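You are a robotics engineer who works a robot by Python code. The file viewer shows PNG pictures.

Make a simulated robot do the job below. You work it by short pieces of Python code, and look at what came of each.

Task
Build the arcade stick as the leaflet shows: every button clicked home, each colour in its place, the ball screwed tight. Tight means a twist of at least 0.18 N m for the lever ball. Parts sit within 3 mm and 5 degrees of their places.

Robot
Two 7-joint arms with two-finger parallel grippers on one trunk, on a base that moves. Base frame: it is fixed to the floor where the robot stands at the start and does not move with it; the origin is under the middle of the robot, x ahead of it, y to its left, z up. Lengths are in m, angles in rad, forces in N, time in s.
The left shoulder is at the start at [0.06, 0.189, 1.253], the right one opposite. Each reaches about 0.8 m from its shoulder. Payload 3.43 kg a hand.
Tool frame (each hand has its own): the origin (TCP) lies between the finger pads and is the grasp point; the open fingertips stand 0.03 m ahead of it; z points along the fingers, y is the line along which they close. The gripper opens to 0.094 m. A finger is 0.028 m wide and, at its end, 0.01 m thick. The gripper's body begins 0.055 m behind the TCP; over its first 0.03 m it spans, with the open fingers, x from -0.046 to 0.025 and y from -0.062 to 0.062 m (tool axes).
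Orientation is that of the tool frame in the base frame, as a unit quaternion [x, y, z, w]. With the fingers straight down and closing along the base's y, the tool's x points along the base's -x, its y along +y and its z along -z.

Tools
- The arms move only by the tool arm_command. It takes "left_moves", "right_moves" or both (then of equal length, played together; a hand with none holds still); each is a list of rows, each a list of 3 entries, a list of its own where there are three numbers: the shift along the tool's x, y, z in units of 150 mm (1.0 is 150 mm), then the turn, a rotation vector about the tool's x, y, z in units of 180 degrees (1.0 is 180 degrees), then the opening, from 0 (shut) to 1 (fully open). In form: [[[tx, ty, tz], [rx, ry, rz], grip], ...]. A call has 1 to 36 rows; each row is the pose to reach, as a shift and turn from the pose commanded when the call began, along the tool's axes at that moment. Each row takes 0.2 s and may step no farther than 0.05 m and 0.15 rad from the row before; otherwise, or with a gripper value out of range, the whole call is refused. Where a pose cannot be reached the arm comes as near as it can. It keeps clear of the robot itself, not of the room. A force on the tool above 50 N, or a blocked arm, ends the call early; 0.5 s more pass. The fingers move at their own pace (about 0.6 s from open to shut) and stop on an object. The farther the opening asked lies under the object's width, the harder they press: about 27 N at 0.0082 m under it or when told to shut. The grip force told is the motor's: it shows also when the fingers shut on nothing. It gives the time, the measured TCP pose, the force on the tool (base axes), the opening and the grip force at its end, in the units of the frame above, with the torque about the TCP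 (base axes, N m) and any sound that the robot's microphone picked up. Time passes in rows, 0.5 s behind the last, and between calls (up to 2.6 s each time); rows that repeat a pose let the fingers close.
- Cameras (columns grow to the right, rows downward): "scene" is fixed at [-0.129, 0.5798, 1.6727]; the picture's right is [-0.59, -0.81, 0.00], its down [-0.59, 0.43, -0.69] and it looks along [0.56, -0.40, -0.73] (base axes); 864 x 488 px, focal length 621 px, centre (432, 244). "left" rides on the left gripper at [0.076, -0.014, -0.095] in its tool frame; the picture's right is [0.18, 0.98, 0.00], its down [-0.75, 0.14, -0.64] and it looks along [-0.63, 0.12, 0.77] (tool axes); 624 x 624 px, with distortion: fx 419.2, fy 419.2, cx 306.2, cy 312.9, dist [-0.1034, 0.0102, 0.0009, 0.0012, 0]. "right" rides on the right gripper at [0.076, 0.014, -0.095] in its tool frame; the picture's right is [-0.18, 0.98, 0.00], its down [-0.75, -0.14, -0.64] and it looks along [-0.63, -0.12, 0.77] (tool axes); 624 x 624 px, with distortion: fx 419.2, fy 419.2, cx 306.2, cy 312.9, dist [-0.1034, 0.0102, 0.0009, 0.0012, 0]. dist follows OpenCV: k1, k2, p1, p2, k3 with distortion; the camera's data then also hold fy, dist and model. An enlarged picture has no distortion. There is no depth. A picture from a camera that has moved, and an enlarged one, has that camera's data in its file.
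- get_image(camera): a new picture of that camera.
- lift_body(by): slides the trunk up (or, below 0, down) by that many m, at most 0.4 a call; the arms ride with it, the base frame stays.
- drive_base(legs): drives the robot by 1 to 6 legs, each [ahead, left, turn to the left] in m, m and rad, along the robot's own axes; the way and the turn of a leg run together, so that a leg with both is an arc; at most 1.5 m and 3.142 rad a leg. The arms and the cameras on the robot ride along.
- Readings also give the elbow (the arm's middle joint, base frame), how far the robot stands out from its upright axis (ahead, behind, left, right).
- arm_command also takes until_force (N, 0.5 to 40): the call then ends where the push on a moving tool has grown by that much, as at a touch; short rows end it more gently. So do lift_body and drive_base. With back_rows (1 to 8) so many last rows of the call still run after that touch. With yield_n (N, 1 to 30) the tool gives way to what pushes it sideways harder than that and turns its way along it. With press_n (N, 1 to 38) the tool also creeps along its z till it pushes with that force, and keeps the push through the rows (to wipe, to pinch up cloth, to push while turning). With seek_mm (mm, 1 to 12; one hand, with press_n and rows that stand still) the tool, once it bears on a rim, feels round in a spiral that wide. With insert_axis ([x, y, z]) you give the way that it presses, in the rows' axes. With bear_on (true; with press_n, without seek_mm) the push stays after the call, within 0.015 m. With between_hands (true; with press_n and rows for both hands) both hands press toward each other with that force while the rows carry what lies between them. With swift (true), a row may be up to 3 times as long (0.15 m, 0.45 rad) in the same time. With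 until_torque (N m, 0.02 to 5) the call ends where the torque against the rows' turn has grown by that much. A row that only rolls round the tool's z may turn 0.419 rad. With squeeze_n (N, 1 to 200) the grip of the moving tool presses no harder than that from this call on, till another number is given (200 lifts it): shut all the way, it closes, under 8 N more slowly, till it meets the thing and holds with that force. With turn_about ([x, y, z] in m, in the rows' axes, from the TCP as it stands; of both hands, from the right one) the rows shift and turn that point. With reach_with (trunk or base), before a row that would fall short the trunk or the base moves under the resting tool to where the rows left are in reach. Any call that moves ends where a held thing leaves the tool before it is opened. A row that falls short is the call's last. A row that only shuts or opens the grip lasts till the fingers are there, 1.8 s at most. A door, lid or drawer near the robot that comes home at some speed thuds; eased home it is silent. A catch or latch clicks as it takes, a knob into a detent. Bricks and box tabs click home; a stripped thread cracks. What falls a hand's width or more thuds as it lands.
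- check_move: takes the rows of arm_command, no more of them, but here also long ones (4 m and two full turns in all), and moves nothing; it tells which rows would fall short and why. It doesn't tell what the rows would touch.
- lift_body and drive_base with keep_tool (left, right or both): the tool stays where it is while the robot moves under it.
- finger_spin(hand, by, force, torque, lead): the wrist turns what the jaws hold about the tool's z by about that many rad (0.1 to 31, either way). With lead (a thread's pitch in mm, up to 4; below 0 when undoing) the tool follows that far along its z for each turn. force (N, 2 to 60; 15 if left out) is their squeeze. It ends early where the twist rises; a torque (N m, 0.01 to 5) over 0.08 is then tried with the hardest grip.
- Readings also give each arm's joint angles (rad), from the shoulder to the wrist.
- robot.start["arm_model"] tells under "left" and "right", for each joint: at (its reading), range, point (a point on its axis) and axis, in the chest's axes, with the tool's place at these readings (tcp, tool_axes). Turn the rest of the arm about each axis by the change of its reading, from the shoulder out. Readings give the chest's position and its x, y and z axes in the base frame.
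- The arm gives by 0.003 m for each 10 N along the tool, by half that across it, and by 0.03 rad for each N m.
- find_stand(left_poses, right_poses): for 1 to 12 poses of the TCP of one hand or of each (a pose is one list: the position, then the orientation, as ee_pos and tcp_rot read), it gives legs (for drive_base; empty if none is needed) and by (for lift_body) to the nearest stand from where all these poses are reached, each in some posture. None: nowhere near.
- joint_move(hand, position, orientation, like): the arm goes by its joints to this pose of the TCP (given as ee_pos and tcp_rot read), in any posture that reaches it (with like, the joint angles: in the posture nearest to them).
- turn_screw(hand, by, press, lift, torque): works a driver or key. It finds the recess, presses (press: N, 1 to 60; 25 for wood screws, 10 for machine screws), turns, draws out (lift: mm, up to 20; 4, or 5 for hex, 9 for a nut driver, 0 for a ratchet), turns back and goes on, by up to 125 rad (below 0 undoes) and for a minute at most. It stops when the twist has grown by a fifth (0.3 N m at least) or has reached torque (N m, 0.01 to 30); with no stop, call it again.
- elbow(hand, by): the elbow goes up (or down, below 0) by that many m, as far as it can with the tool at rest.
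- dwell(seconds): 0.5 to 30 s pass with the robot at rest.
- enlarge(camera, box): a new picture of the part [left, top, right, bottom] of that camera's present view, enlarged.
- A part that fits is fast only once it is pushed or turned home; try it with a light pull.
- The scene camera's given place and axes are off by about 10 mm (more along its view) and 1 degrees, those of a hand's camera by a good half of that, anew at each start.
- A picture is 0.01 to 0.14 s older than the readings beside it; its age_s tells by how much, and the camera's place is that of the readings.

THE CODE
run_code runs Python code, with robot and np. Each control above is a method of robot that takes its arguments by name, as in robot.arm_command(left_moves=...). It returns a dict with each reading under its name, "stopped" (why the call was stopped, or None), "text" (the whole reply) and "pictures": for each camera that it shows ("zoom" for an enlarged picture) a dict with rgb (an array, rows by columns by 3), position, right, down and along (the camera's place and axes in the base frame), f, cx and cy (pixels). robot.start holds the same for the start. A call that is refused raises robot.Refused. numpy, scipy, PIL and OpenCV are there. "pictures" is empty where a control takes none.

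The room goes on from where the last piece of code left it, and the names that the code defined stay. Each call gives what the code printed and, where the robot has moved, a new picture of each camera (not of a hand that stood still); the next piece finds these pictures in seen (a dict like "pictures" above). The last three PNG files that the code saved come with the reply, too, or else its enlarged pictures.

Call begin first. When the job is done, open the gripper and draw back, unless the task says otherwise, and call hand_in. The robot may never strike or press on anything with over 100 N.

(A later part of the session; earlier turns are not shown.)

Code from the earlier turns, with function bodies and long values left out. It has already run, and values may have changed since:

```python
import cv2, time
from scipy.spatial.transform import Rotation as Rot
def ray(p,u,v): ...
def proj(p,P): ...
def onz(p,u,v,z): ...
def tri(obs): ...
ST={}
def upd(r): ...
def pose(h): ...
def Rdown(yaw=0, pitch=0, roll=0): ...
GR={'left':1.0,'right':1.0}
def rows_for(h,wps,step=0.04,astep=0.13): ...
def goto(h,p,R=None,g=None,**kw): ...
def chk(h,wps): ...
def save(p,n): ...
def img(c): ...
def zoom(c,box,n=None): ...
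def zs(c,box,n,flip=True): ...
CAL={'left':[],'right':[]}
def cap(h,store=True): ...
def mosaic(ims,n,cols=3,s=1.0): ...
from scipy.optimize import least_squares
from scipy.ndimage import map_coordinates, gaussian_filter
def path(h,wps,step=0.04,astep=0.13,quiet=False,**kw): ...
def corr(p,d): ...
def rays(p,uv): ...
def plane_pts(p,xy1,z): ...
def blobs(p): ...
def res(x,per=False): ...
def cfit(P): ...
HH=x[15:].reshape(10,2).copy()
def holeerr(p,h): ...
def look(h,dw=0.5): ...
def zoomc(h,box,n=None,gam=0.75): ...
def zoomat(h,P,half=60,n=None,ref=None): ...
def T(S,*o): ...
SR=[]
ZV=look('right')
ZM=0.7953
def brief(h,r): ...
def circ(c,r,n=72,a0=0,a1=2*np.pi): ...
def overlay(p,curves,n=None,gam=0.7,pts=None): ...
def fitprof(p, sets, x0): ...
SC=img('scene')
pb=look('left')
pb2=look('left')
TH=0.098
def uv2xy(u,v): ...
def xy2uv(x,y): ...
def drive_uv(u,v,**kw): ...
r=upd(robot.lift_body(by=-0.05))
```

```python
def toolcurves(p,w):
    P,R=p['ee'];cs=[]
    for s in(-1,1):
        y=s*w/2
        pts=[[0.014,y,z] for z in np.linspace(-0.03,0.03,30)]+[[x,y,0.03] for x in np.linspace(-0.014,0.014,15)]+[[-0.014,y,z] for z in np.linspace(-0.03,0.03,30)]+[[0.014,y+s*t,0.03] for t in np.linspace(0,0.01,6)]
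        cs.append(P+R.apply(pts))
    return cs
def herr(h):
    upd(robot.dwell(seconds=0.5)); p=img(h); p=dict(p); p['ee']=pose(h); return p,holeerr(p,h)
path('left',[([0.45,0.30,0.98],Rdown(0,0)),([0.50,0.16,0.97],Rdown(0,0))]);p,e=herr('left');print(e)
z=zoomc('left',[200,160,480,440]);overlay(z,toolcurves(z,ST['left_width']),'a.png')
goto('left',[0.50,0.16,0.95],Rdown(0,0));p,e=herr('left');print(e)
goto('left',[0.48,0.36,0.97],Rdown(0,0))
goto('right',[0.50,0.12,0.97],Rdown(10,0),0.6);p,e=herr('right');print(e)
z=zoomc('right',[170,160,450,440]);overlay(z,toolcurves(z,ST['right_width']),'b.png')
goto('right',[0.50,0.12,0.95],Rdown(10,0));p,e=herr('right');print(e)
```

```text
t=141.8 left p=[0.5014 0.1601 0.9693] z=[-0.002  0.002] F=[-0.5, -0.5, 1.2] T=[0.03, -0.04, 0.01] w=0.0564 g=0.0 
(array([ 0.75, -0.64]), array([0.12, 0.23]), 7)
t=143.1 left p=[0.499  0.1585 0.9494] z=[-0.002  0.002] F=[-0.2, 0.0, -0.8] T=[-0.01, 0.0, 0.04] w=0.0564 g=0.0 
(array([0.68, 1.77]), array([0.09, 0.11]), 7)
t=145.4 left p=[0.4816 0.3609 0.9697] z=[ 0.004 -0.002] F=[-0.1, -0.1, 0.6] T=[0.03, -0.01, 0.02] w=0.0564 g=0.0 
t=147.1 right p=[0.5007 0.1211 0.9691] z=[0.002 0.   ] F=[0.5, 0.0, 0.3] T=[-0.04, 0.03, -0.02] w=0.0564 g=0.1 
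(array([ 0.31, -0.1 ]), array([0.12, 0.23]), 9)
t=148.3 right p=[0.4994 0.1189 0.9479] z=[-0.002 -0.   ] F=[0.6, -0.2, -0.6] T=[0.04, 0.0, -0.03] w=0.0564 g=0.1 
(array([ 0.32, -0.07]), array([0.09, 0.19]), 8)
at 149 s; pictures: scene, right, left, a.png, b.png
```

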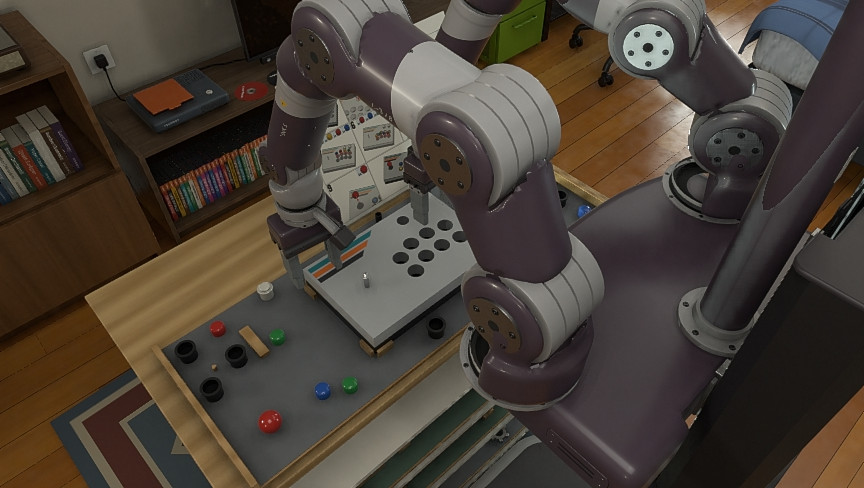

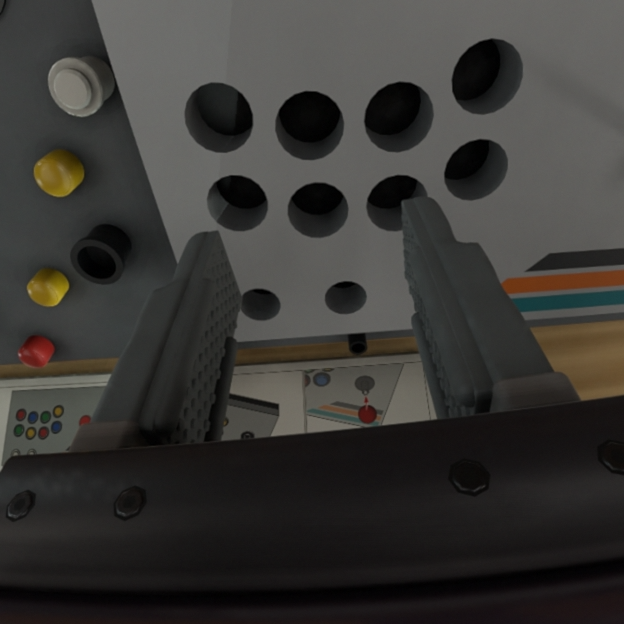

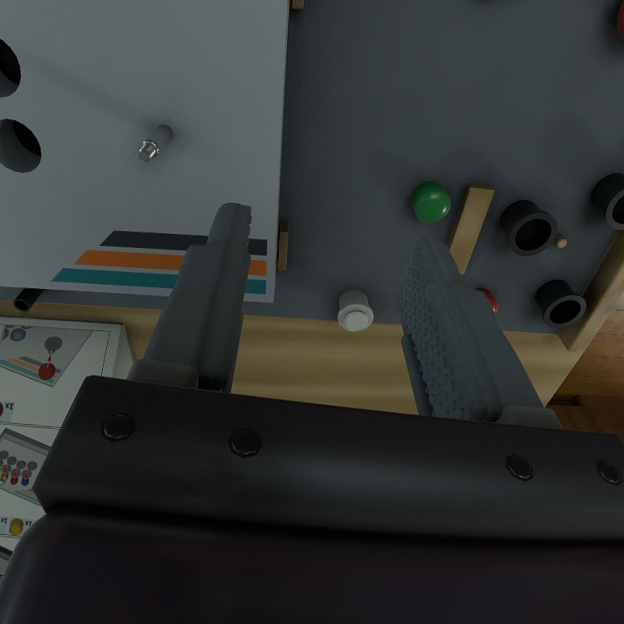

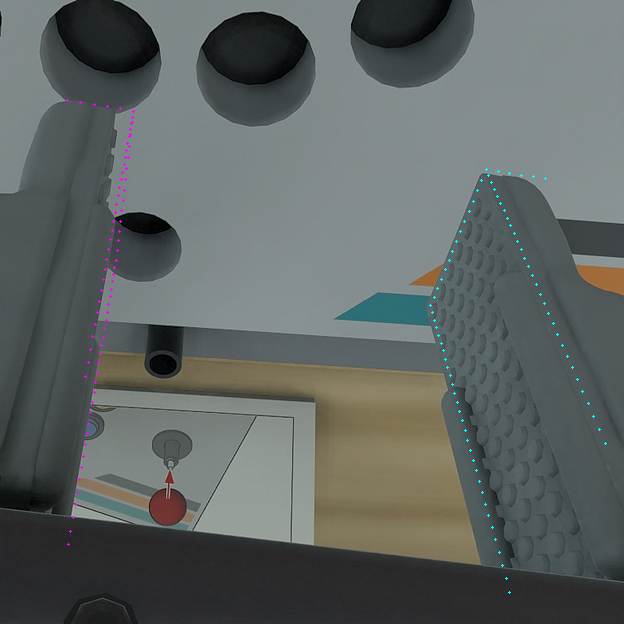

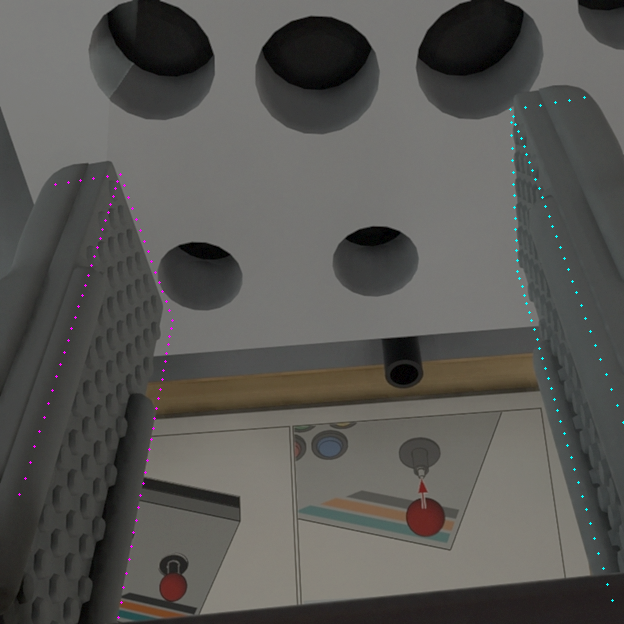

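```python
def rel(h,d,g=None,step=0.04,hold=0,quiet=True,**kw):
    p0,R0=pose(h); d=np.array(d,float); g=GR[h] if g is None else g
    n=max(1,int(np.ceil(np.linalg.norm(d)/step)))
    rows=[[(R0.inv().apply(d*i/n)/0.15).tolist(),[0,0,0],float(g)] for i in range(1,n+1)]
    rows+= [rows[-1]]*hold
    r=upd(robot.arm_command(**{h+'_moves':rows},**kw)); GR[h]=g
    if not quiet or r['stopped'] or 'short' in r['text'] or 'sound' in r['text'] or 'heard' in r['text']: brief(h,r)
    return r
def grip(h,w,hold=0,quiet=False,**kw):
    return rel(h,[0,0,0],g=min(1.0,w/0.094),hold=hold,quiet=quiet,**kw)
def arcs(p,c,prof,n=40):
    # prof: (dz,r,a0,a1) angles in degrees from the direction toward the camera
    v=np.array(p['position'])[:2]-np.array(c)[:2]; a=np.arctan2(v[1],v[0]); out=[]
    for dz,r,a0,a1 in prof:
        m=max(6,int(abs(a1-a0)/4))
        out.append(circ(np.array(c)+[0,0,dz],r,m,a+np.radians(a0),a+np.radians(a1)))
    return out
def fitpart(p,c0,prof,rng=0.004,zr=0.0,sig=1.5):
    a=np.sqrt(p['rgb'].astype(np.float32)+4)
    gx=[gaussian_filter(a[...,k],sig,order=(0,1)) for k in range(3)]; gy=[gaussian_filter(a[...,k],sig,order=(1,0)) for k in range(3)]
    c0=np.array(c0,float); cs=arcs(p,c0,prof)
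    P=np.vstack(cs); N=[]
    for c in cs:
        t=np.gradient(proj(p,c),axis=0); t/=np.linalg.norm(t,axis=1)[:,None]; N.append(np.c_[-t[:,1],t[:,0]])
    N=np.vstack(N)
    def sc(D):
        uv=proj(p,(P[None]+D[:,None]).reshape(-1,3)).T[::-1]; Nn=np.tile(N,(len(D),1)); s=0
        for k in range(3):
            s=s+np.abs(map_coordinates(gx[k],uv,order=1)*Nn[:,0]+map_coordinates(gy[k],uv,order=1)*Nn[:,1])
        return np.sqrt(np.minimum(s,0.8)).reshape(len(D),-1).mean(1)
    def grid(c,r,st,rz,sz):
        g=np.arange(-r,r+1e-9,st); gz=np.arange(-rz,rz+1e-9,sz) if rz else [0.]
        return c+np.array(np.meshgrid(g,g,gz)).reshape(3,-1).T
    D=grid(np.zeros(3),rng,0.00025,zr,0.0005); s=sc(D); b=D[s.argmax()]; med=np.median(s)
    D=grid(b,0.0004,0.00005,0.0005 if zr else 0,0.0001); s=sc(D); b=D[s.argmax()]
    return c0+b,round(float(s.max()),2),round(float(med),2)
PW=[(0.0218,0.0141,-180,180),(0.0268,0.0082,-180,180),(0,0.0117,-70,70)]
def find(h,c0,prof,rng=0.004,zr=0.0,half=60,n=None,dw=0.5,mid=0.012):
    p=look(h,dw); z=zoomat(h,np.array(c0)+[0,0,mid],half,None,p)
    c,s,m=fitpart(z,c0,prof,rng,zr)
    z['ov']=overlay(z,arcs(z,c,prof),n)
    d=c[:2]-pose(h)[0][:2]
    print(' found',c,'score',s,m,'from TCP mm',(d*1000).round(2))
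    return c,z
YT=np.degrees(TH)
path('right',[([0.47,0.0,0.95],Rdown(YT+45,0),0.5),([0.4635,-0.002,0.92],Rdown(YT+90,0))])
rel('right',[0,0,-0.035],quiet=False)
c,z=find('right',[0.4635,-0.002,ZM],PW,0.006,n='a.png')
```

```text
t=151.9 right p=[ 0.4624 -0.0015  0.9205] z=[ 0.    -0.003] F=[-0.3, -0.3, -0.2] T=[-0.02, 0.0, -0.02] w=0.0477 g=0.1 
t=152.6 right p=[ 0.461  -0.0018  0.8852] z=[ 0.    -0.003] F=[-0.6, 0.5, -0.3] T=[0.0, 0.05, 0.03] w=0.0477 g=0.0 
 found [ 0.4641 -0.0013  0.7953] score 0.69 0.31 from TCP mm [2.55 0.5 ]
at 153 s; pictures: scene, right, a.png
```

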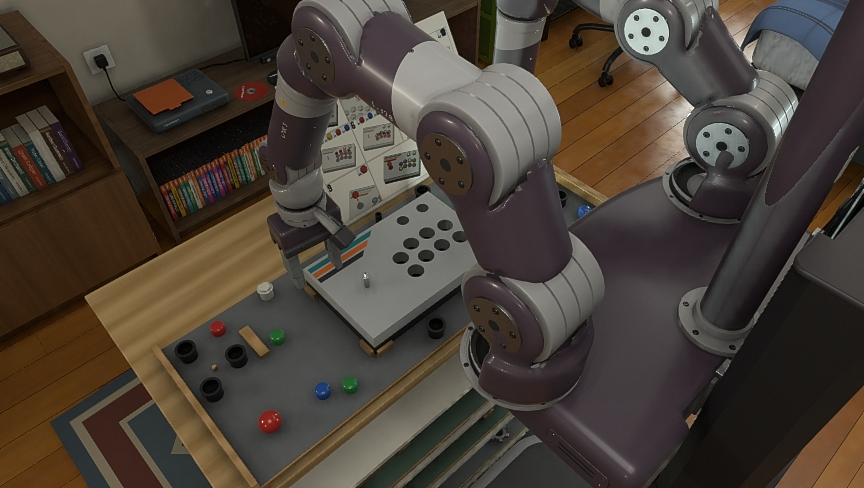

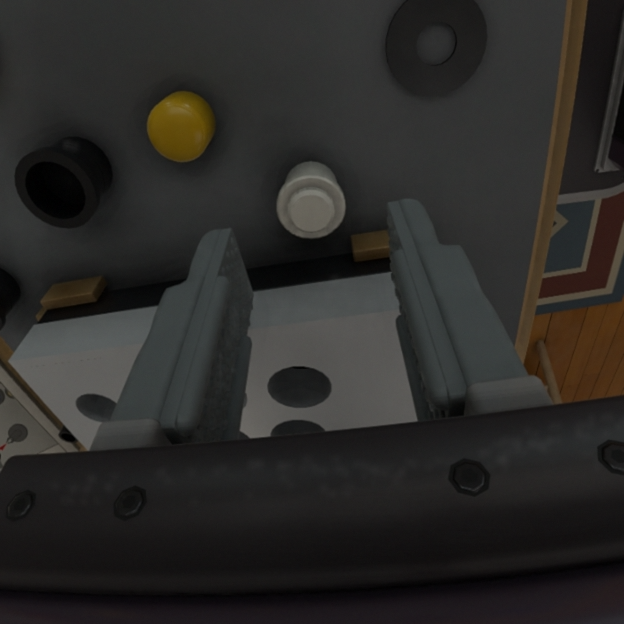

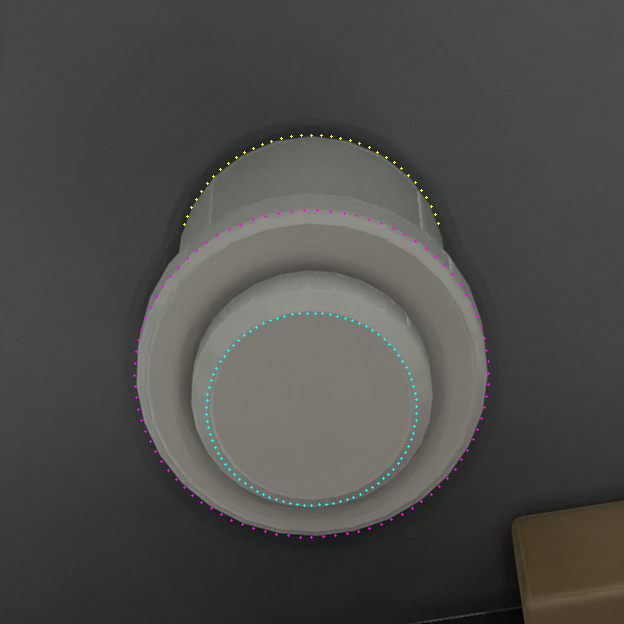

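```python
OFF={'left':np.array([0,-0.0017,0]),'right':np.array([0,-0.0004,0])}
def aimerr(h,c,off=None):
    P,R=pose(h); off=OFF[h] if off is None else off
    d=np.array(c)-(P+R.apply(np.array([off[0],off[1],0.026])))
    return np.array([d[0],d[1],0])
def tool_d(h,d): return (pose(h)[1].inv().apply(d)*1000).round(2)
h='right'
d=aimerr(h,c); rel(h,d+[0,0,0.858-pose(h)[0][2]],quiet=False)
c,z=find(h,c,PW);d=aimerr(h,c);print(tool_d(h,d))
rel(h,d+[0,0,0.8415-pose(h)[0][2]],step=0.005,until_force=6,quiet=False)
c,z=find(h,c,PW,n='a.png');d=aimerr(h,c);print(tool_d(h,d))
```

```text
t=153.9 right p=[ 0.4641 -0.0005  0.8581] z=[ 0.    -0.003] F=[-0.3, 0.5, -0.4] T=[0.01, 0.01, 0.01] w=0.0477 g=0.0 
 found [ 0.4643 -0.0018  0.7953] score 0.68 0.3 from TCP mm [-0.2 -1.3]
[1.2  0.73 0.  ]
t=155.7 right p=[ 0.4643 -0.0019  0.8421] z=[-0.001 -0.004] F=[0.7, 0.4, 0.0] T=[0.02, 0.0, -0.05] w=0.0477 g=0.2 
 found [ 0.4643 -0.0022  0.7953] score 0.68 0.28 from TCP mm [-0.15 -0.4 ]
[0.27 0.55 0.  ]
at 156 s; pictures: scene, right, a.png
```

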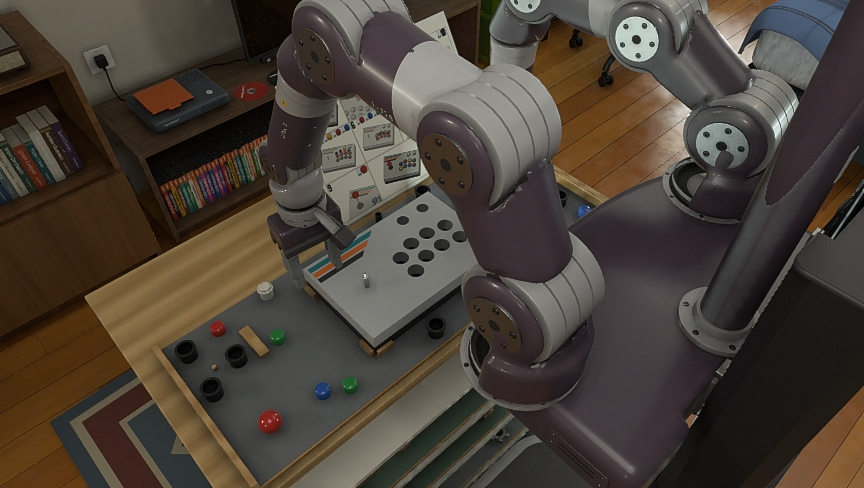

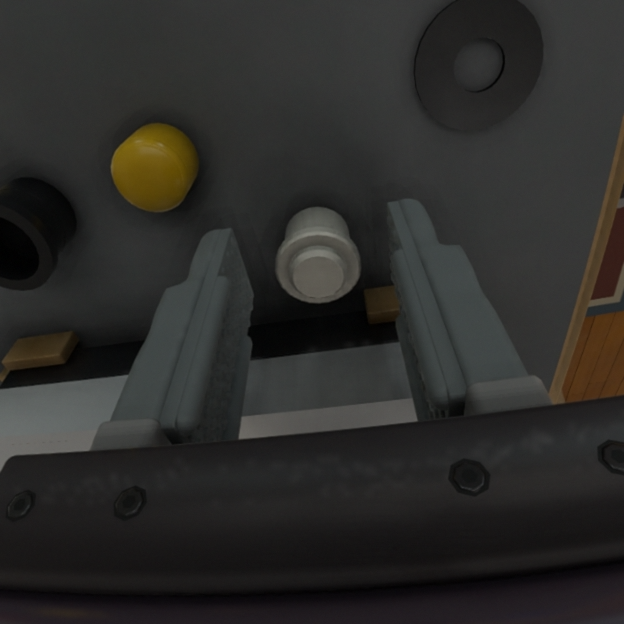

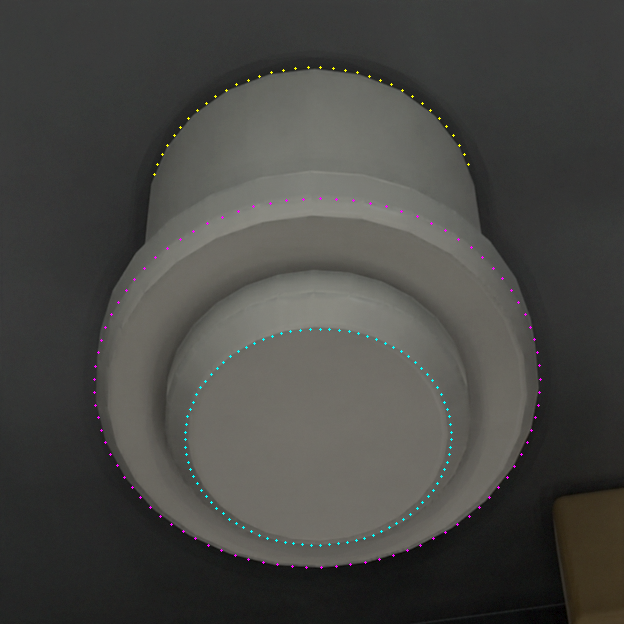

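```python
def inhand(h,prof,zt,n=None,rng=0.003,zr=0.0):
    P,R=pose(h); c0=P+R.apply([OFF[h][0],OFF[h][1],zt])
    p=look(h); P,R=p['ee']; c0=P+R.apply([OFF[h][0],OFF[h][1],zt])
    z=zoomat(h,c0+[0,0,0.012],60,None,p)
    c,s,m=fitpart(z,c0,prof,rng,zr); z['ov']=overlay(z,arcs(z,c,prof),n)
    t=R.inv().apply(c-P); print(' in hand mm',(t*1000).round(2),'score',s,m)
    return t,z
PWh=[(0.0218,0.0141,-55,55),(0.0218,0.0141,130,230),(0.0268,0.0082,-180,180),(0,0.0117,-60,60)]
grip(h,0.0,squeeze_n=20,hold=2)
zt=pose(h)[0][2]-ZM
t,z=inhand(h,PWh,zt)
rel(h,[0,0,0.02],step=0.01)
rel(h,[0,0,0.07],quiet=False)
t,z=inhand(h,PWh,zt,'a.png')
```

```text
t=158.0 right p=[ 0.4642 -0.0019  0.8426] z=[-0.001 -0.001] F=[0.2, -0.8, 0.6] T=[0.03, -0.03, 0.01] w=0.0266 g=16.0 
 in hand mm [ 0.4  0.6 47.3] score 0.64 0.3
t=160.3 right p=[ 0.4631 -0.0031  0.9323] z=[-0.003 -0.003] F=[0.6, -0.3, -0.3] T=[-0.01, 0.01, -0.02] w=0.0266 g=16.4 
 in hand mm [ 0.03  0.26 47.3 ] score 0.51 0.3
at 161 s; pictures: scene, right, a.png
```

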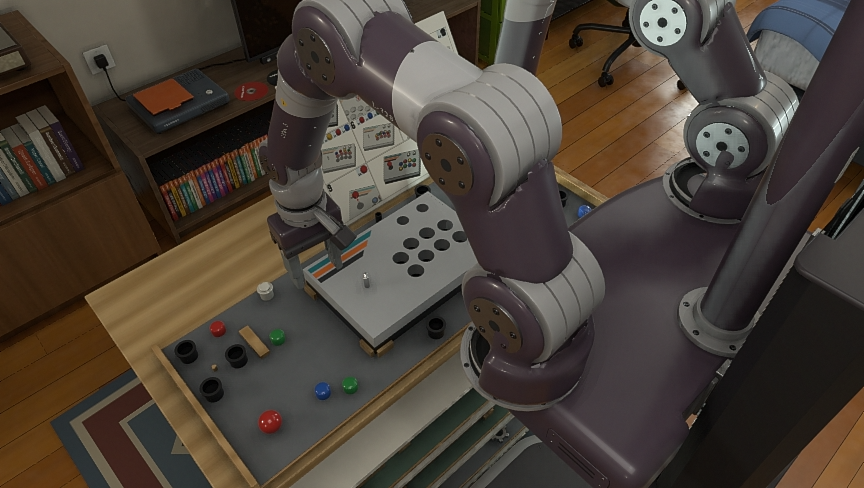

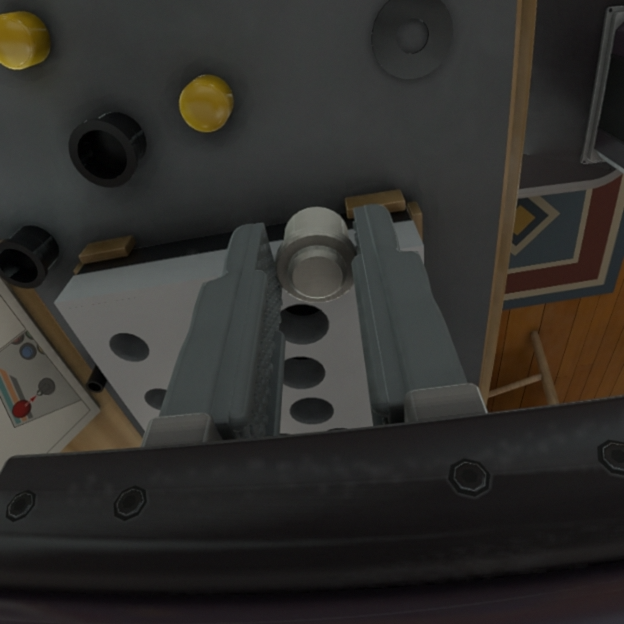

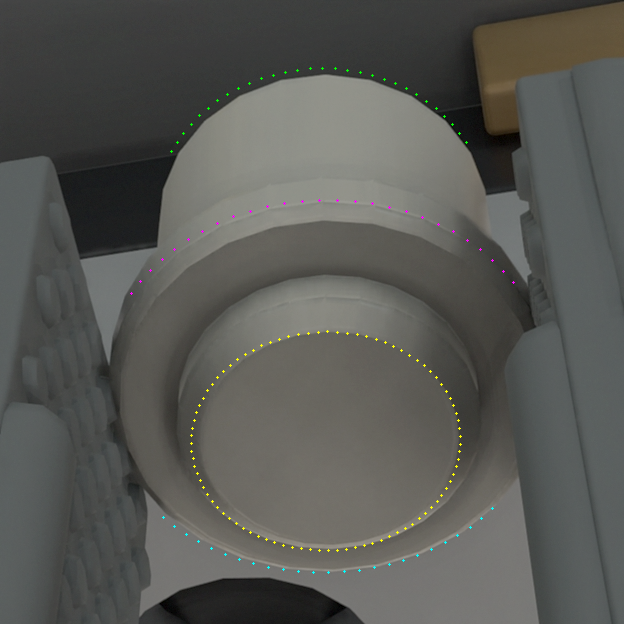

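```python
ZP=0.8460
STATE=['e']*10
def hole_model(j):
    c=np.r_[HH[j],ZP]; s=STATE[j]
    if s=='e': return [(c,0.015 if j<8 else 0.012)]
    if s=='w': return [(c+[0,0,0.008],0.0081)]
    if s=='h': return [(c+[0,0,HFL],HRI),(c+[0,0,HFL],HRO,'far')]
    if s=='c': return [(c+[0,0,HFL],HRO,'far'),(c,HRO,'near')]
    return []
def handmask(p,w,held=None):
    P,R=p['ee']; m=np.zeros(p['rgb'].shape[:2],np.uint8)
    def hull(pts):
        uv=proj(p,P+R.apply(pts)); cv2.fillConvexPoly(m,cv2.convexHull(np.clip(uv,-3000,3000).astype(np.int32)),1)
    for s in(-1,1):
        hull([[x,s*(w/2+y),z] for x in(-0.016,0.016) for y,z in((-0.002,0.032),(0.011,0.032),(0.017,0.012),(0.024,-0.04),(-0.003,-0.04))])
    if held is not None:
        t,r,ht=held; hull(np.vstack([circ(t,r+0.001,24),circ(t-np.array([0,0,ht]),r+0.001,24)]))
    m[375:]=1
    return cv2.dilate(m,np.ones((5,5),np.uint8))
def locate(h,held=None,n=None,dw=0.5,extra=[]):
    p=look(h,dw); m=handmask(p,ST[h+'_width'],held)
    a=np.sqrt(p['rgb'].astype(np.float32).mean(2)+4); gx=gaussian_filter(a,1.0,order=(0,1)); gy=gaussian_filter(a,1.0,order=(1,0))
    P=[];N=[]
    for it in [q for j in range(10) for q in hole_model(j)]+extra:
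        c,r=it[:2]; v=p['position'][:2]-c[:2]; a0=np.arctan2(v[1],v[0])
        lo,hi={'far':(np.pi/2,3*np.pi/2),'near':(-np.pi/2,np.pi/2)}[it[2]] if len(it)>2 else (0,2*np.pi)
        C=circ(c,r,60 if len(it)==2 else 30,a0+lo,a0+hi); uv=proj(p,C); t=np.gradient(uv,axis=0); t/=np.linalg.norm(t,axis=1)[:,None]
        ok=(uv.min(1)>12)&(uv.max(1)<611)&((C-p['position'])@p['along']>0.6*np.linalg.norm(C-p['position'],axis=1))
        ok[ok]=m[uv[ok,1].astype(int),uv[ok,0].astype(int)]==0
        P.append(C[ok]);N.append(np.c_[-t[:,1],t[:,0]][ok])
    P=np.vstack(P);N=np.vstack(N)
    def G(uv,Nn): return np.abs(map_coordinates(gx,uv.T[::-1],order=1)*Nn[:,0]+map_coordinates(gy,uv.T[::-1],order=1)*Nn[:,1])
    g=np.arange(-0.004,0.00401,0.00025); D=np.array(np.meshgrid(g,g,[0.])).reshape(3,-1).T
    s=np.sqrt(G(proj(p,(P[None]+D[:,None]).reshape(-1,3)),np.tile(N,(len(D),1)))).reshape(len(D),-1).mean(1)
    b=D[s.argmax()]; T0=p['ee'][0]*[1,1,0]
    def tf(x): return P+x[:3]+x[3]*np.c_[-(P-T0)[:,1],(P-T0)[:,0],0*P[:,0]]
    x=np.r_[b,0]
    for it in range(3):
        uv=proj(p,tf(x)); ss=np.arange(-2.5,2.51,0.1)
        V=np.array([G(uv+t*N,N) for t in ss]); k=V.argmax(0); ok=(k>0)&(k<len(ss)-1)&(V.max(0)>0.06)
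        E=uv+ss[k][:,None]*N
        f=lambda x: np.r_[((proj(p,tf(x))-E)*N).sum(1)[ok],x[2]/0.0005,x[3]/0.002]
        so=least_squares(f,x,loss='cauchy',f_scale=0.4,x_scale=0.001); x=so.x
    print(' panel off mm',(x[:3]*1000).round(2),'yaw',round(x[3],4),'n',ok.sum(),'/',len(P),'mad px',np.median(np.abs(so.fun)).round(2))
    p['ov']=overlay(p,[tf(x)],n)
    return x[:3],p
def align_err(h,j,t,held,n=None):
    o,p=locate(h,held,n); P,R=p['ee']
    d=np.r_[HH[j],ZP]+o-(P+R.apply(t)); print(' hole - part mm',(d*1000).round(2))
    return d
t=np.array([-0.0001,0.0004,zt]); held=(t,0.0141,0.027)
path(h,[([0.50,0.04,0.95],Rdown(50,0)),(np.r_[HH[9],0.94],Rdown(10,0))])
rel(h,np.r_[HH[9],ZP+zt+0.015]-pose(h)[0],quiet=False)
d=align_err(h,9,t,held,'a.png')
```

```text
t=163.8 right p=[0.581  0.0871 0.9414] z=[0.001 0.006] F=[-0.3, 0.5, 0.1] T=[0.01, -0.02, -0.03] w=0.0266 g=16.0 
t=165.1 right p=[0.5806 0.0855 0.9084] z=[0.004 0.004] F=[-0.6, -0.3, 0.1] T=[0.01, 0.0, -0.01] w=0.0266 g=16.1 
 panel off mm [-1.52  0.78 -1.31] yaw 0.0054 n 197 / 197 mad px 0.21
 hole - part mm [ -2.72   1.13 -16.42]
at 166 s; pictures: scene, right, a.png
```

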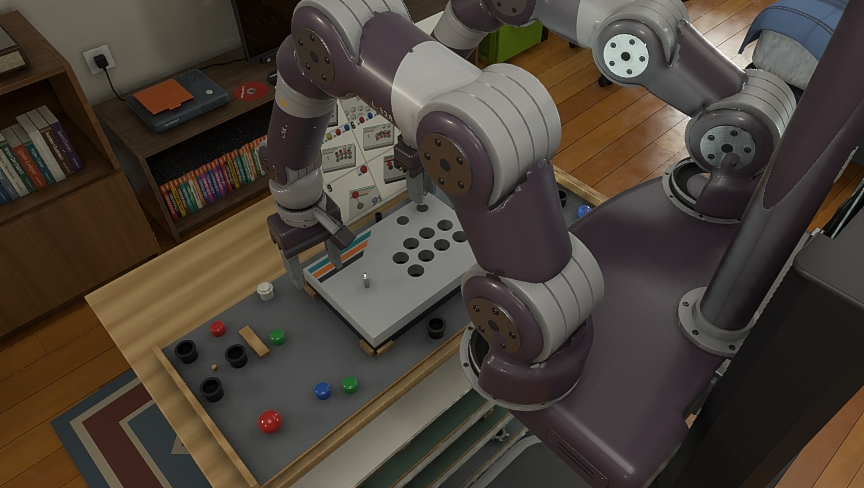

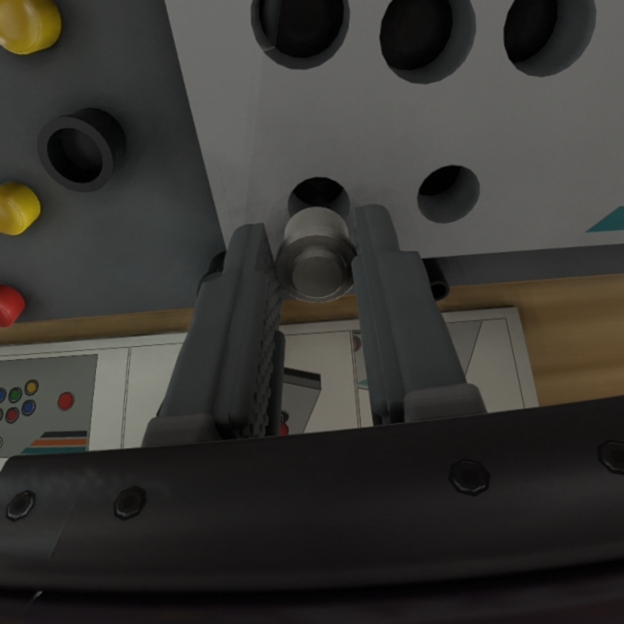

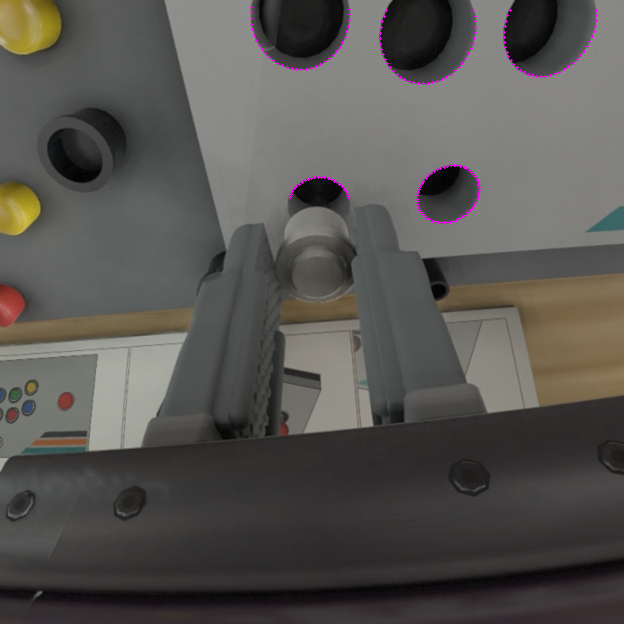

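```python
rel(h,[d[0]-0.0004,d[1],-0.008],quiet=False)
d=align_err(h,9,t,held)
rel(h,[d[0]-0.0004,d[1],-0.004],quiet=False)
d=align_err(h,9,t,held)
z=zoomat(h,np.r_[HH[9],ZP+0.01],60,'a.png')
```

```text
t=166.4 right p=[0.5776 0.0872 0.9015] z=[0.006 0.005] F=[0.3, -0.3, -0.4] T=[0.03, -0.01, -0.04] w=0.0266 g=16.6 
 panel off mm [-0.55  0.68 -1.97] yaw 0.0034 n 176 / 176 mad px 0.28
 hole - part mm [  1.24  -0.57 -10.07]
t=167.5 right p=[0.5781 0.0855 0.8973] z=[0.004 0.004] F=[0.5, 0.6, 0.2] T=[-0.02, 0.01, -0.01] w=0.0266 g=16.1 
 panel off mm [-0.87  1.94 -0.91] yaw 0.0025 n 178 / 178 mad px 0.28
 hole - part mm [ 0.63  2.29 -5.21]
at 168 s; pictures: scene, right, a.png
```

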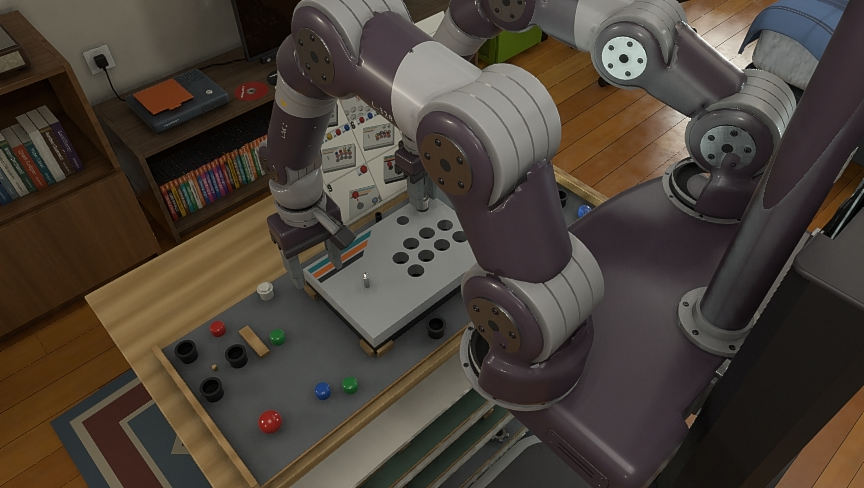

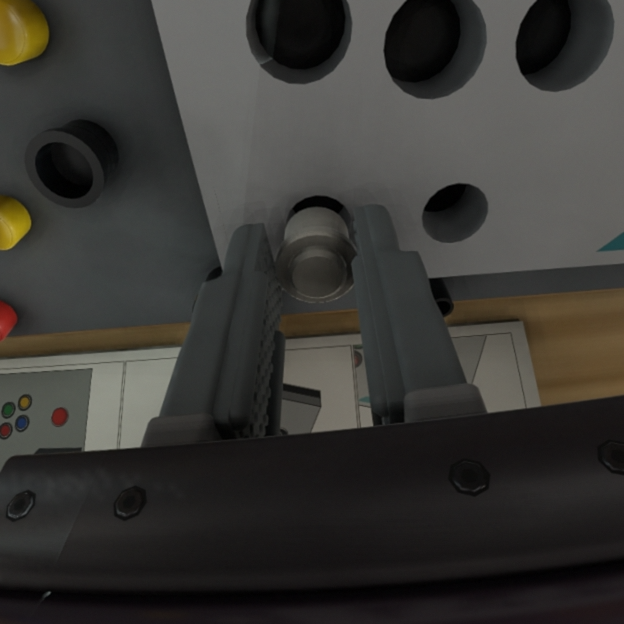

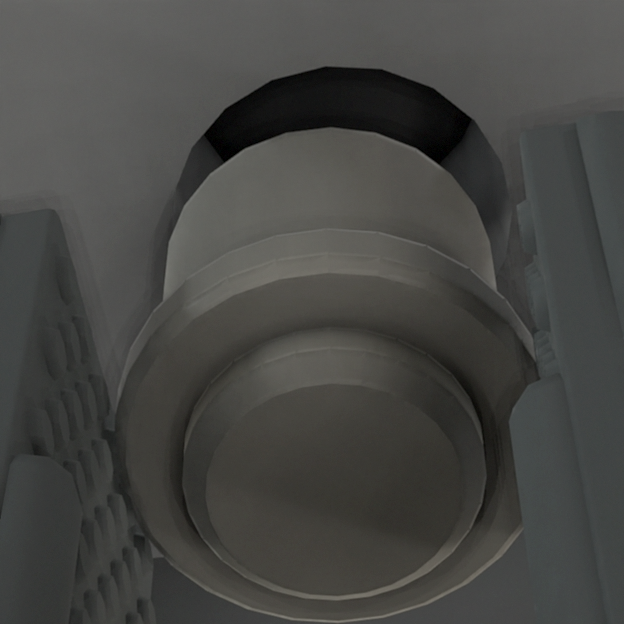

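```python
for dy,st in [(0.0005,0.04),(0.0005,0.04),(0.0005,0.04),(0.0005,0.04),(-0.0005,0.04),(-0.0005,0.04),(-0.0005,0.04),(0.001,0.0002),(-0.001,0.0002)]:
    rel(h,[0,dy,0],step=st); print('dy',dy,st,end=' ');d=align_err(h,9,t,held);print('    ',pose(h)[0],ST['right_joint angles'])
```

```text
dy 0.0005 0.04  panel off mm [-0.93  1.97 -0.93] yaw 0.0031 n 173 / 173 mad px 0.29
 hole - part mm [ 0.57  0.92 -3.03]
     [0.5779 0.087  0.8954] [-0.258, 1.121, 0.073, 1.433, 0.005, 0.506, 0.176]
dy 0.0005 0.04  panel off mm [0. 0. 0.] yaw 0.0 n 168 / 168 mad px 0.5
 hole - part mm [ 1.29 -1.75 -3.1 ]
     [0.5781 0.0877 0.8964] [-0.26, 1.121, 0.073, 1.431, 0.005, 0.508, 0.178]
dy 0.0005 0.04  panel off mm [-1.38  1.6  -1.6 ] yaw 0.0058 n 173 / 173 mad px 0.3
 hole - part mm [ 0.62 -1.25 -4.41]
     [0.5774 0.0888 0.8961] [-0.262, 1.124, 0.073, 1.429, 0.005, 0.51, 0.182]
dy 0.0005 0.04  panel off mm [-1.38  1.58 -1.68] yaw 0.0058 n 172 / 172 mad px 0.3
 hole - part mm [ 0.61 -1.27 -4.48]
     [0.5774 0.0888 0.8961] [-0.262, 1.124, 0.073, 1.429, 0.005, 0.51, 0.182]
dy -0.0005 0.04  panel off mm [-1.37  1.58 -1.69] yaw 0.0058 n 172 / 172 mad px 0.3
 hole - part mm [ 0.63 -1.27 -4.49]
     [0.5774 0.0888 0.8961] [-0.262, 1.124, 0.073, 1.429, 0.005, 0.51, 0.182]
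dy -0.0005 0.04  panel off mm [ 0.99  2.59 -1.62] yaw 0.0042 n 164 / 164 mad px 0.3
 hole - part mm [ 2.19  0.04 -5.42]
     [0.5782 0.0885 0.8971] [-0.26, 1.121, 0.073, 1.433, 0.005, 0.508, 0.18]
dy -0.0005 0.04  panel off mm [ 1.08  2.62 -1.75] yaw 0.0043 n 160 / 160 mad px 0.29
 hole - part mm [ 2.18 -0.63 -4.85]
     [0.5783 0.0892 0.8964] [-0.26, 1.122, 0.073, 1.431, 0.005, 0.508, 0.178]
dy 0.001 0.0002  panel off mm [-1.15  2.66 -0.58] yaw 0.0038 n 172 / 172 mad px 0.3
 hole - part mm [ 0.44 -0.89 -3.19]
     [0.5778 0.0895 0.8959] [-0.26, 1.122, 0.075, 1.431, 0.005, 0.506, 0.18]
dy -0.001 0.0002  panel off mm [-1.14  2.78 -0.76] yaw 0.004 n 171 / 171 mad px 0.29
 hole - part mm [ 0.16 -0.47 -3.86]
     [0.5781 0.0892 0.8964] [-0.26, 1.121, 0.073, 1.431, 0.005, 0.508, 0.178]
at 178 s; pictures: scene
```

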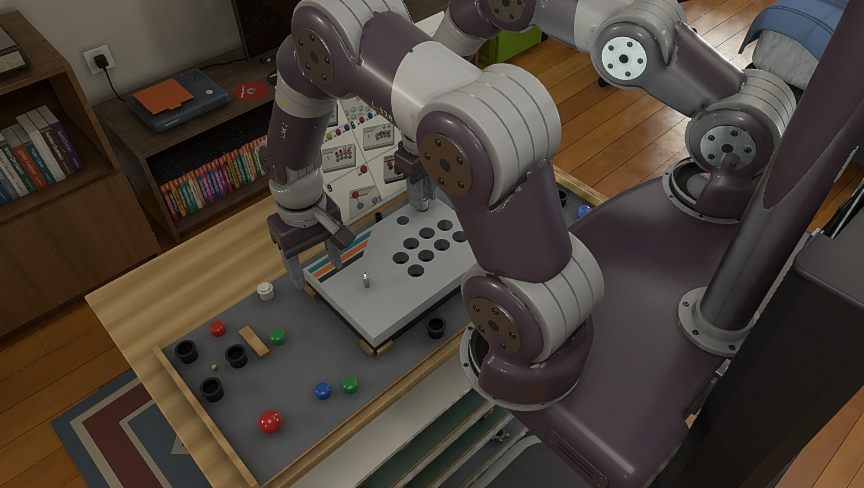

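```python
def locate(h,held=None,n=None,dw=0.5,extra=[],verbose=True):
    p=look(h,dw); m=handmask(p,ST[h+'_width'],held)
    a=np.sqrt(p['rgb'].astype(np.float32).mean(2)+4); gx=gaussian_filter(a,1.0,order=(0,1)); gy=gaussian_filter(a,1.0,order=(1,0))
    P=[];N=[]
    for it in [q for j in range(10) for q in hole_model(j)]+extra:
        c,r=it[:2]; v=p['position'][:2]-c[:2]; a0=np.arctan2(v[1],v[0])
        lo,hi={'far':(np.pi/2,3*np.pi/2),'near':(-np.pi/2,np.pi/2)}[it[2]] if len(it)>2 else (0,2*np.pi)
        C=circ(c,r,60 if len(it)==2 else 30,a0+lo,a0+hi); uv=proj(p,C); t=np.gradient(uv,axis=0); t/=np.linalg.norm(t,axis=1)[:,None]
        ok=(uv.min(1)>12)&(uv.max(1)<611)&((C-p['position'])@p['along']>0.6*np.linalg.norm(C-p['position'],axis=1))
        ok[ok]=m[uv[ok,1].astype(int),uv[ok,0].astype(int)]==0
        P.append(C[ok]);N.append(np.c_[-t[:,1],t[:,0]][ok])
    P=np.vstack(P);N=np.vstack(N)
    def G(uv,Nn): return np.abs(map_coordinates(gx,uv.T[::-1],order=1)*Nn[:,0]+map_coordinates(gy,uv.T[::-1],order=1)*Nn[:,1])
    g=np.arange(-0.004,0.00401,0.00025); D=np.array(np.meshgrid(g,g,[-0.0015,0.,0.0015])).reshape(3,-1).T
    s=np.sqrt(G(proj(p,(P[None]+D[:,None]).reshape(-1,3)),np.tile(N,(len(D),1)))).reshape(len(D),-1).mean(1)
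    b=D[s.argmax()]; T0=np.r_[p['ee'][0][:2],ZP]
    def tf(x): return P+x[:3]+np.cross(x[3:6],P-T0)
    x=np.r_[b,0,0,0]
    for it in range(3):
        uv=proj(p,tf(x)); ss=np.arange(-2.5,2.51,0.1)
        V=np.array([G(uv+t*N,N) for t in ss]); k=V.argmax(0); ok=(k>0)&(k<len(ss)-1)&(V.max(0)>0.06)
        E=uv+ss[k][:,None]*N
        def f(y):
            x=(y-1)*0.001
            return np.r_[((proj(p,tf(x))-E)*N).sum(1)[ok],(x[2]-ZB[h])/0.002,x[3:6]/0.006]
        so=least_squares(f,x*1000+1,loss='soft_l1',f_scale=0.3); x=(so.x-1)*0.001
    if verbose: print(' panel off mm',(x[:3]*1000).round(2),'rot',x[3:].round(4),'n',ok.sum(),'/',len(P),'mad px',np.median(np.abs(so.fun)).round(2))
    p['ov']=overlay(p,[tf(x)],n)
    return x[:3],p
ZB={'left':0.0,'right':-0.001}
d=align_err(h,9,t,held)
r=rel(h,[0,0,-0.016],step=0.001,until_force=4,quiet=False)
d=align_err(h,9,t,held);print(ST['right_ft_force'])
z=zoomat(h,np.r_[HH[9],ZP+0.01],60,'a.png')
```

```text
panel off mm [-1.15  2.68 -0.5 ] rot [ 0.0008 -0.0066  0.0036] n 171 / 171 mad px 0.21
 hole - part mm [ 0.24 -0.57 -3.6 ]
t=179.6 right p=[0.5769 0.0868 0.8941] z=[0.006 0.005] F=[0.3, 0.1, 2.3] T=[0.0, 0.01, 0.0] w=0.0266 g=16.1 STOP:stopped in row 4 (right hand): the force on the tool changed by as much as was asked; the commanded pose now lies on the row's line, as far along as t
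 panel off mm [-1.16  1.1  -1.5 ] rot [ 0.001  -0.006   0.0029] n 164 / 164 mad px 0.21
 hole - part mm [ 1.25  0.24 -2.3 ]
[0.1, 0.0, 0.7]
at 180 s; pictures: scene, a.png
```

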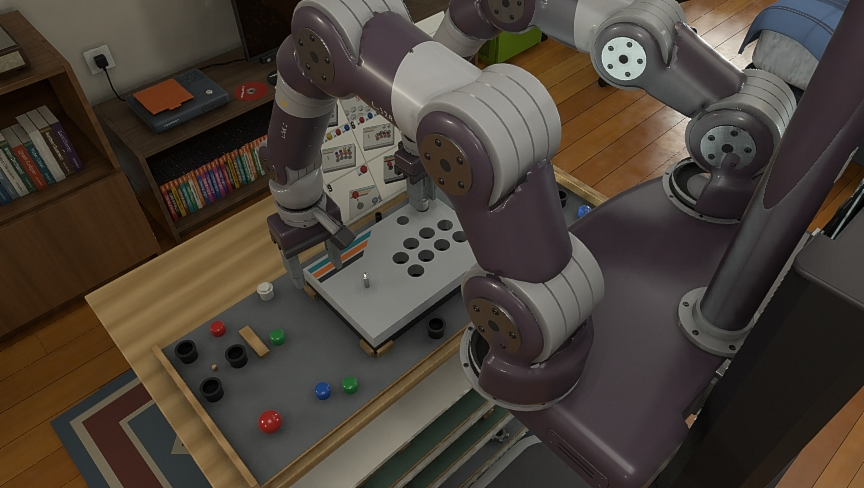

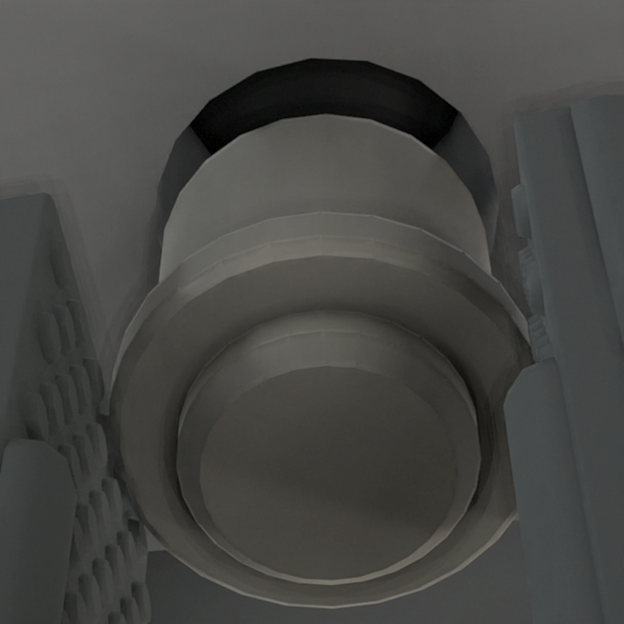

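```python
o,p=locate(h,held,'b.png')
z=zoomat(h,np.r_[HH[9],ZP+0.01],70);P,R=pose(h)
overlay(z,[circ(np.r_[HH[9],ZP]+o,0.012)]+arcs(z,P+R.apply(t),PWh),'a.png')
print(P,z['position'],p['position'],z['along'],p['along'],z['cx'],z['cy'],z['f'])
t2,_=inhand(h,PWh,zt,'c.png',rng=0.006)
```

```text
panel off mm [-1.15  1.1  -1.47] rot [ 0.0008 -0.0061  0.0029] n 164 / 164 mad px 0.21
[0.5769 0.0868 0.8941] [0.5014 0.085  0.9814] [0.5014 0.085  0.9814] [ 0.6553 -0.0103 -0.7553] [ 0.6553 -0.0103 -0.7553] 277.4 610.4 1840.1
 in hand mm [-2.91 -0.31 47.32] score 0.51 0.28
at 181 s; pictures: scene, b.png, a.png, c.png
```

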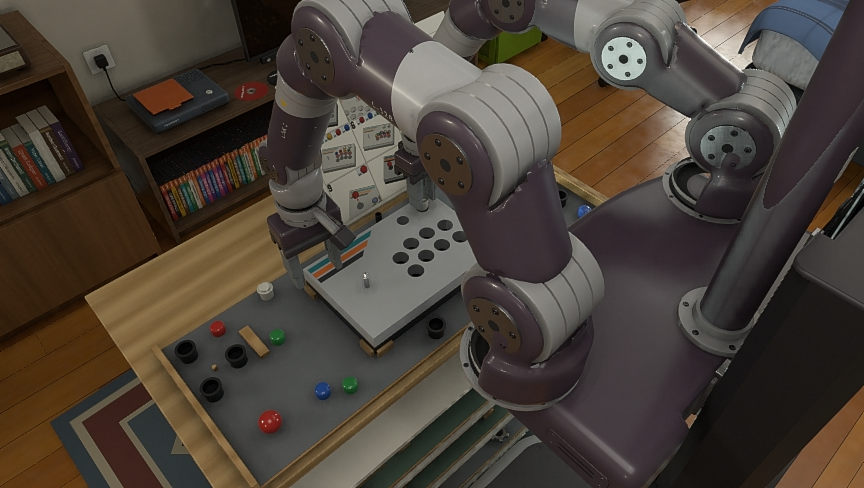

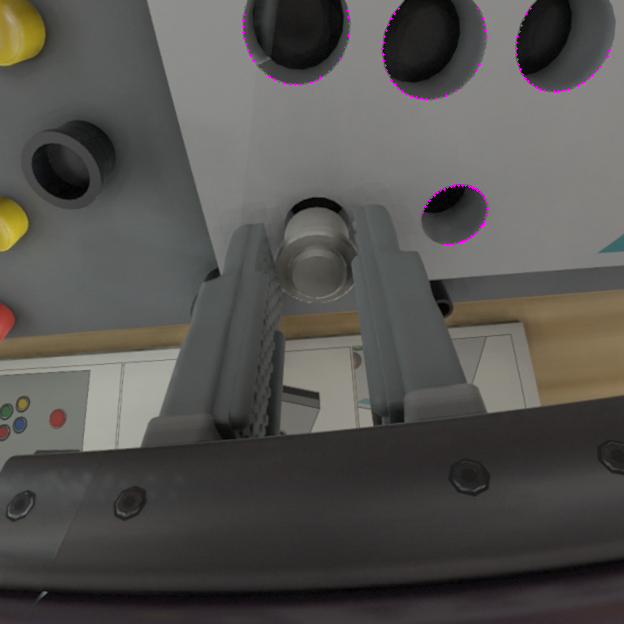

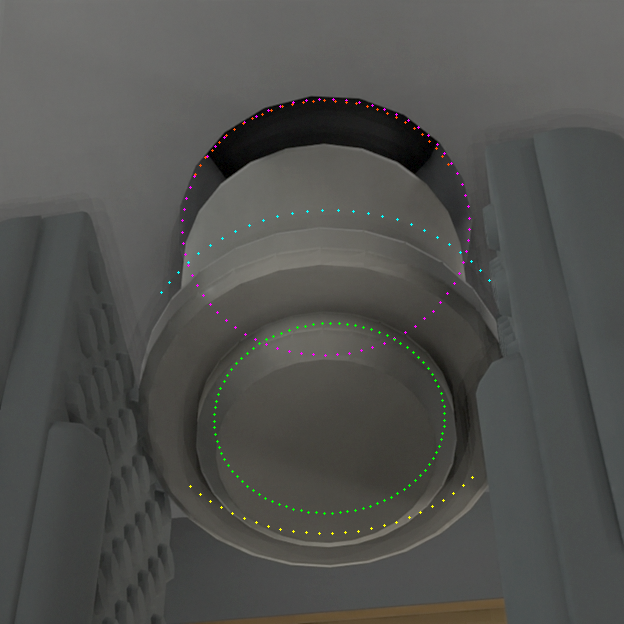

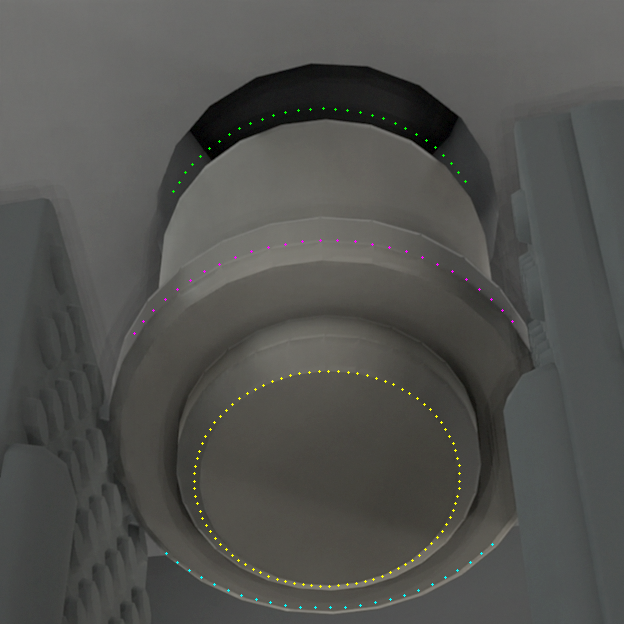

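```python
def camtool(p):
    P,R=p['ee'];M=np.stack([p['right'],p['down'],p['along']],1)
    return (R.inv().apply(p['position']-P)*1000).round(2),(R.inv()*Rot.from_matrix(M)).as_rotvec().round(4),R.as_euler('zyx',degrees=True).round(0)
for hh in CAL:
    for c_ in CAL[hh]: print(hh,*camtool(c_))
print()
for c_ in SR+[ZV,p,z]: print(*camtool(c_))
```

```text
left [ 76.71 -15.29 -94.32] [-0.5801 -0.4838  1.3218] [-180.    0.  180.]
left [ 75.54 -13.37 -94.93] [-0.5792 -0.4839  1.326 ] [ 180.  -20. -180.]
left [ 77.97 -12.79 -95.28] [-0.5829 -0.4828  1.3258] [135.  -7. 173.]
left [ 76.25 -14.58 -93.8 ] [-0.5786 -0.4851  1.3262] [ 90.  -0. 170.]
left [ 76.49 -13.32 -93.38] [-0.5797 -0.4799  1.3267] [-134.   -7. -173.]
left [ 75.91 -13.77 -93.52] [-0.5771 -0.4812  1.3266] [ -90.    0. -170.]
left [ 74.97 -14.34 -93.19] [-0.5795 -0.4828  1.326 ] [ -90.   -0. -175.]
left [ 77.13 -14.06 -94.8 ] [-0.5765 -0.4833  1.3279] [-160.   -0.  180.]
left [ 75.51 -12.87 -93.87] [-0.5789 -0.4827  1.3242] [-180.   10.  180.]
left [ 75.48 -14.14 -94.58] [-0.5791 -0.483   1.3224] [-180.  -15.  180.]
left [ 76.38 -13.83 -96.09] [-0.5788 -0.4801  1.3264] [176. -14. 165.]
left [ 76.16 -14.65 -95.31] [-0.5809 -0.4797  1.3288] [-178.  -15. -171.]
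right [ 74.41  13.55 -94.7 ] [-0.5035 -0.6111  1.6732] [-180.   -0. -180.]
right [ 78.67  12.53 -92.33] [-0.5072 -0.6089  1.6777] [180.  -3. 180.]
right [ 76.28  13.69 -94.38] [-0.5033 -0.6099  1.673 ] [179.  -3. 180.]
right [ 76.21  13.06 -94.88] [-0.5043 -0.6097  1.6756] [177.  -3. 179.]
right [ 76.    13.03 -96.26] [-0.5069 -0.6105  1.6756] [167.  -4. 179.]
right [ 75.45  10.66 -95.  ] [-0.5047 -0.6106  1.6752] [160.   0. 180.]
right [ 75.32  13.82 -95.01] [-0.5036 -0.6113  1.676 ] [ 180.   10. -180.]
right [ 75.06  13.37 -94.36] [-0.5058 -0.6126  1.6752] [-134.   -7. -173.]
right [ 73.96  15.53 -95.33] [-0.5031 -0.6092  1.6773] [ -95.   -1. -170.]
right [ 77.57  12.21 -95.73] [-0.5077 -0.6089  1.6779] [-126.  -11. -169.]
right [ 75.77  14.02 -95.81] [-0.5036 -0.6106  1.6774] [-151.  -11. -163.]
right [ 76.09  12.94 -94.15] [-0.5071 -0.609   1.6769] [-152.  -11. -164.]

[ 74.8   11.58 -88.17] [-0.5094 -0.624   1.6726] [180.   0. 180.]
[ 75.08  11.62 -87.47] [-0.5074 -0.6261  1.6732] [180.   0. 180.]
[ 74.93  11.83 -88.68] [-0.51   -0.6235  1.6712] [ 125.   -0. -180.]
[ 73.42  13.29 -86.96] [-0.5097 -0.6258  1.6705] [-110.    0.  180.]
[ 76.73  11.59 -88.31] [-0.5084 -0.6251  1.672 ] [ 155.    9. -176.]
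[ 74.11  11.78 -87.78] [-0.5069 -0.6257  1.6739] [ 170.    0. -180.]
[ 74.11  11.78 -87.78] [-0.5069 -0.6257  1.6739] [ 170.    0. -180.]
at 181 s; pictures: none, as the robot has not moved
```

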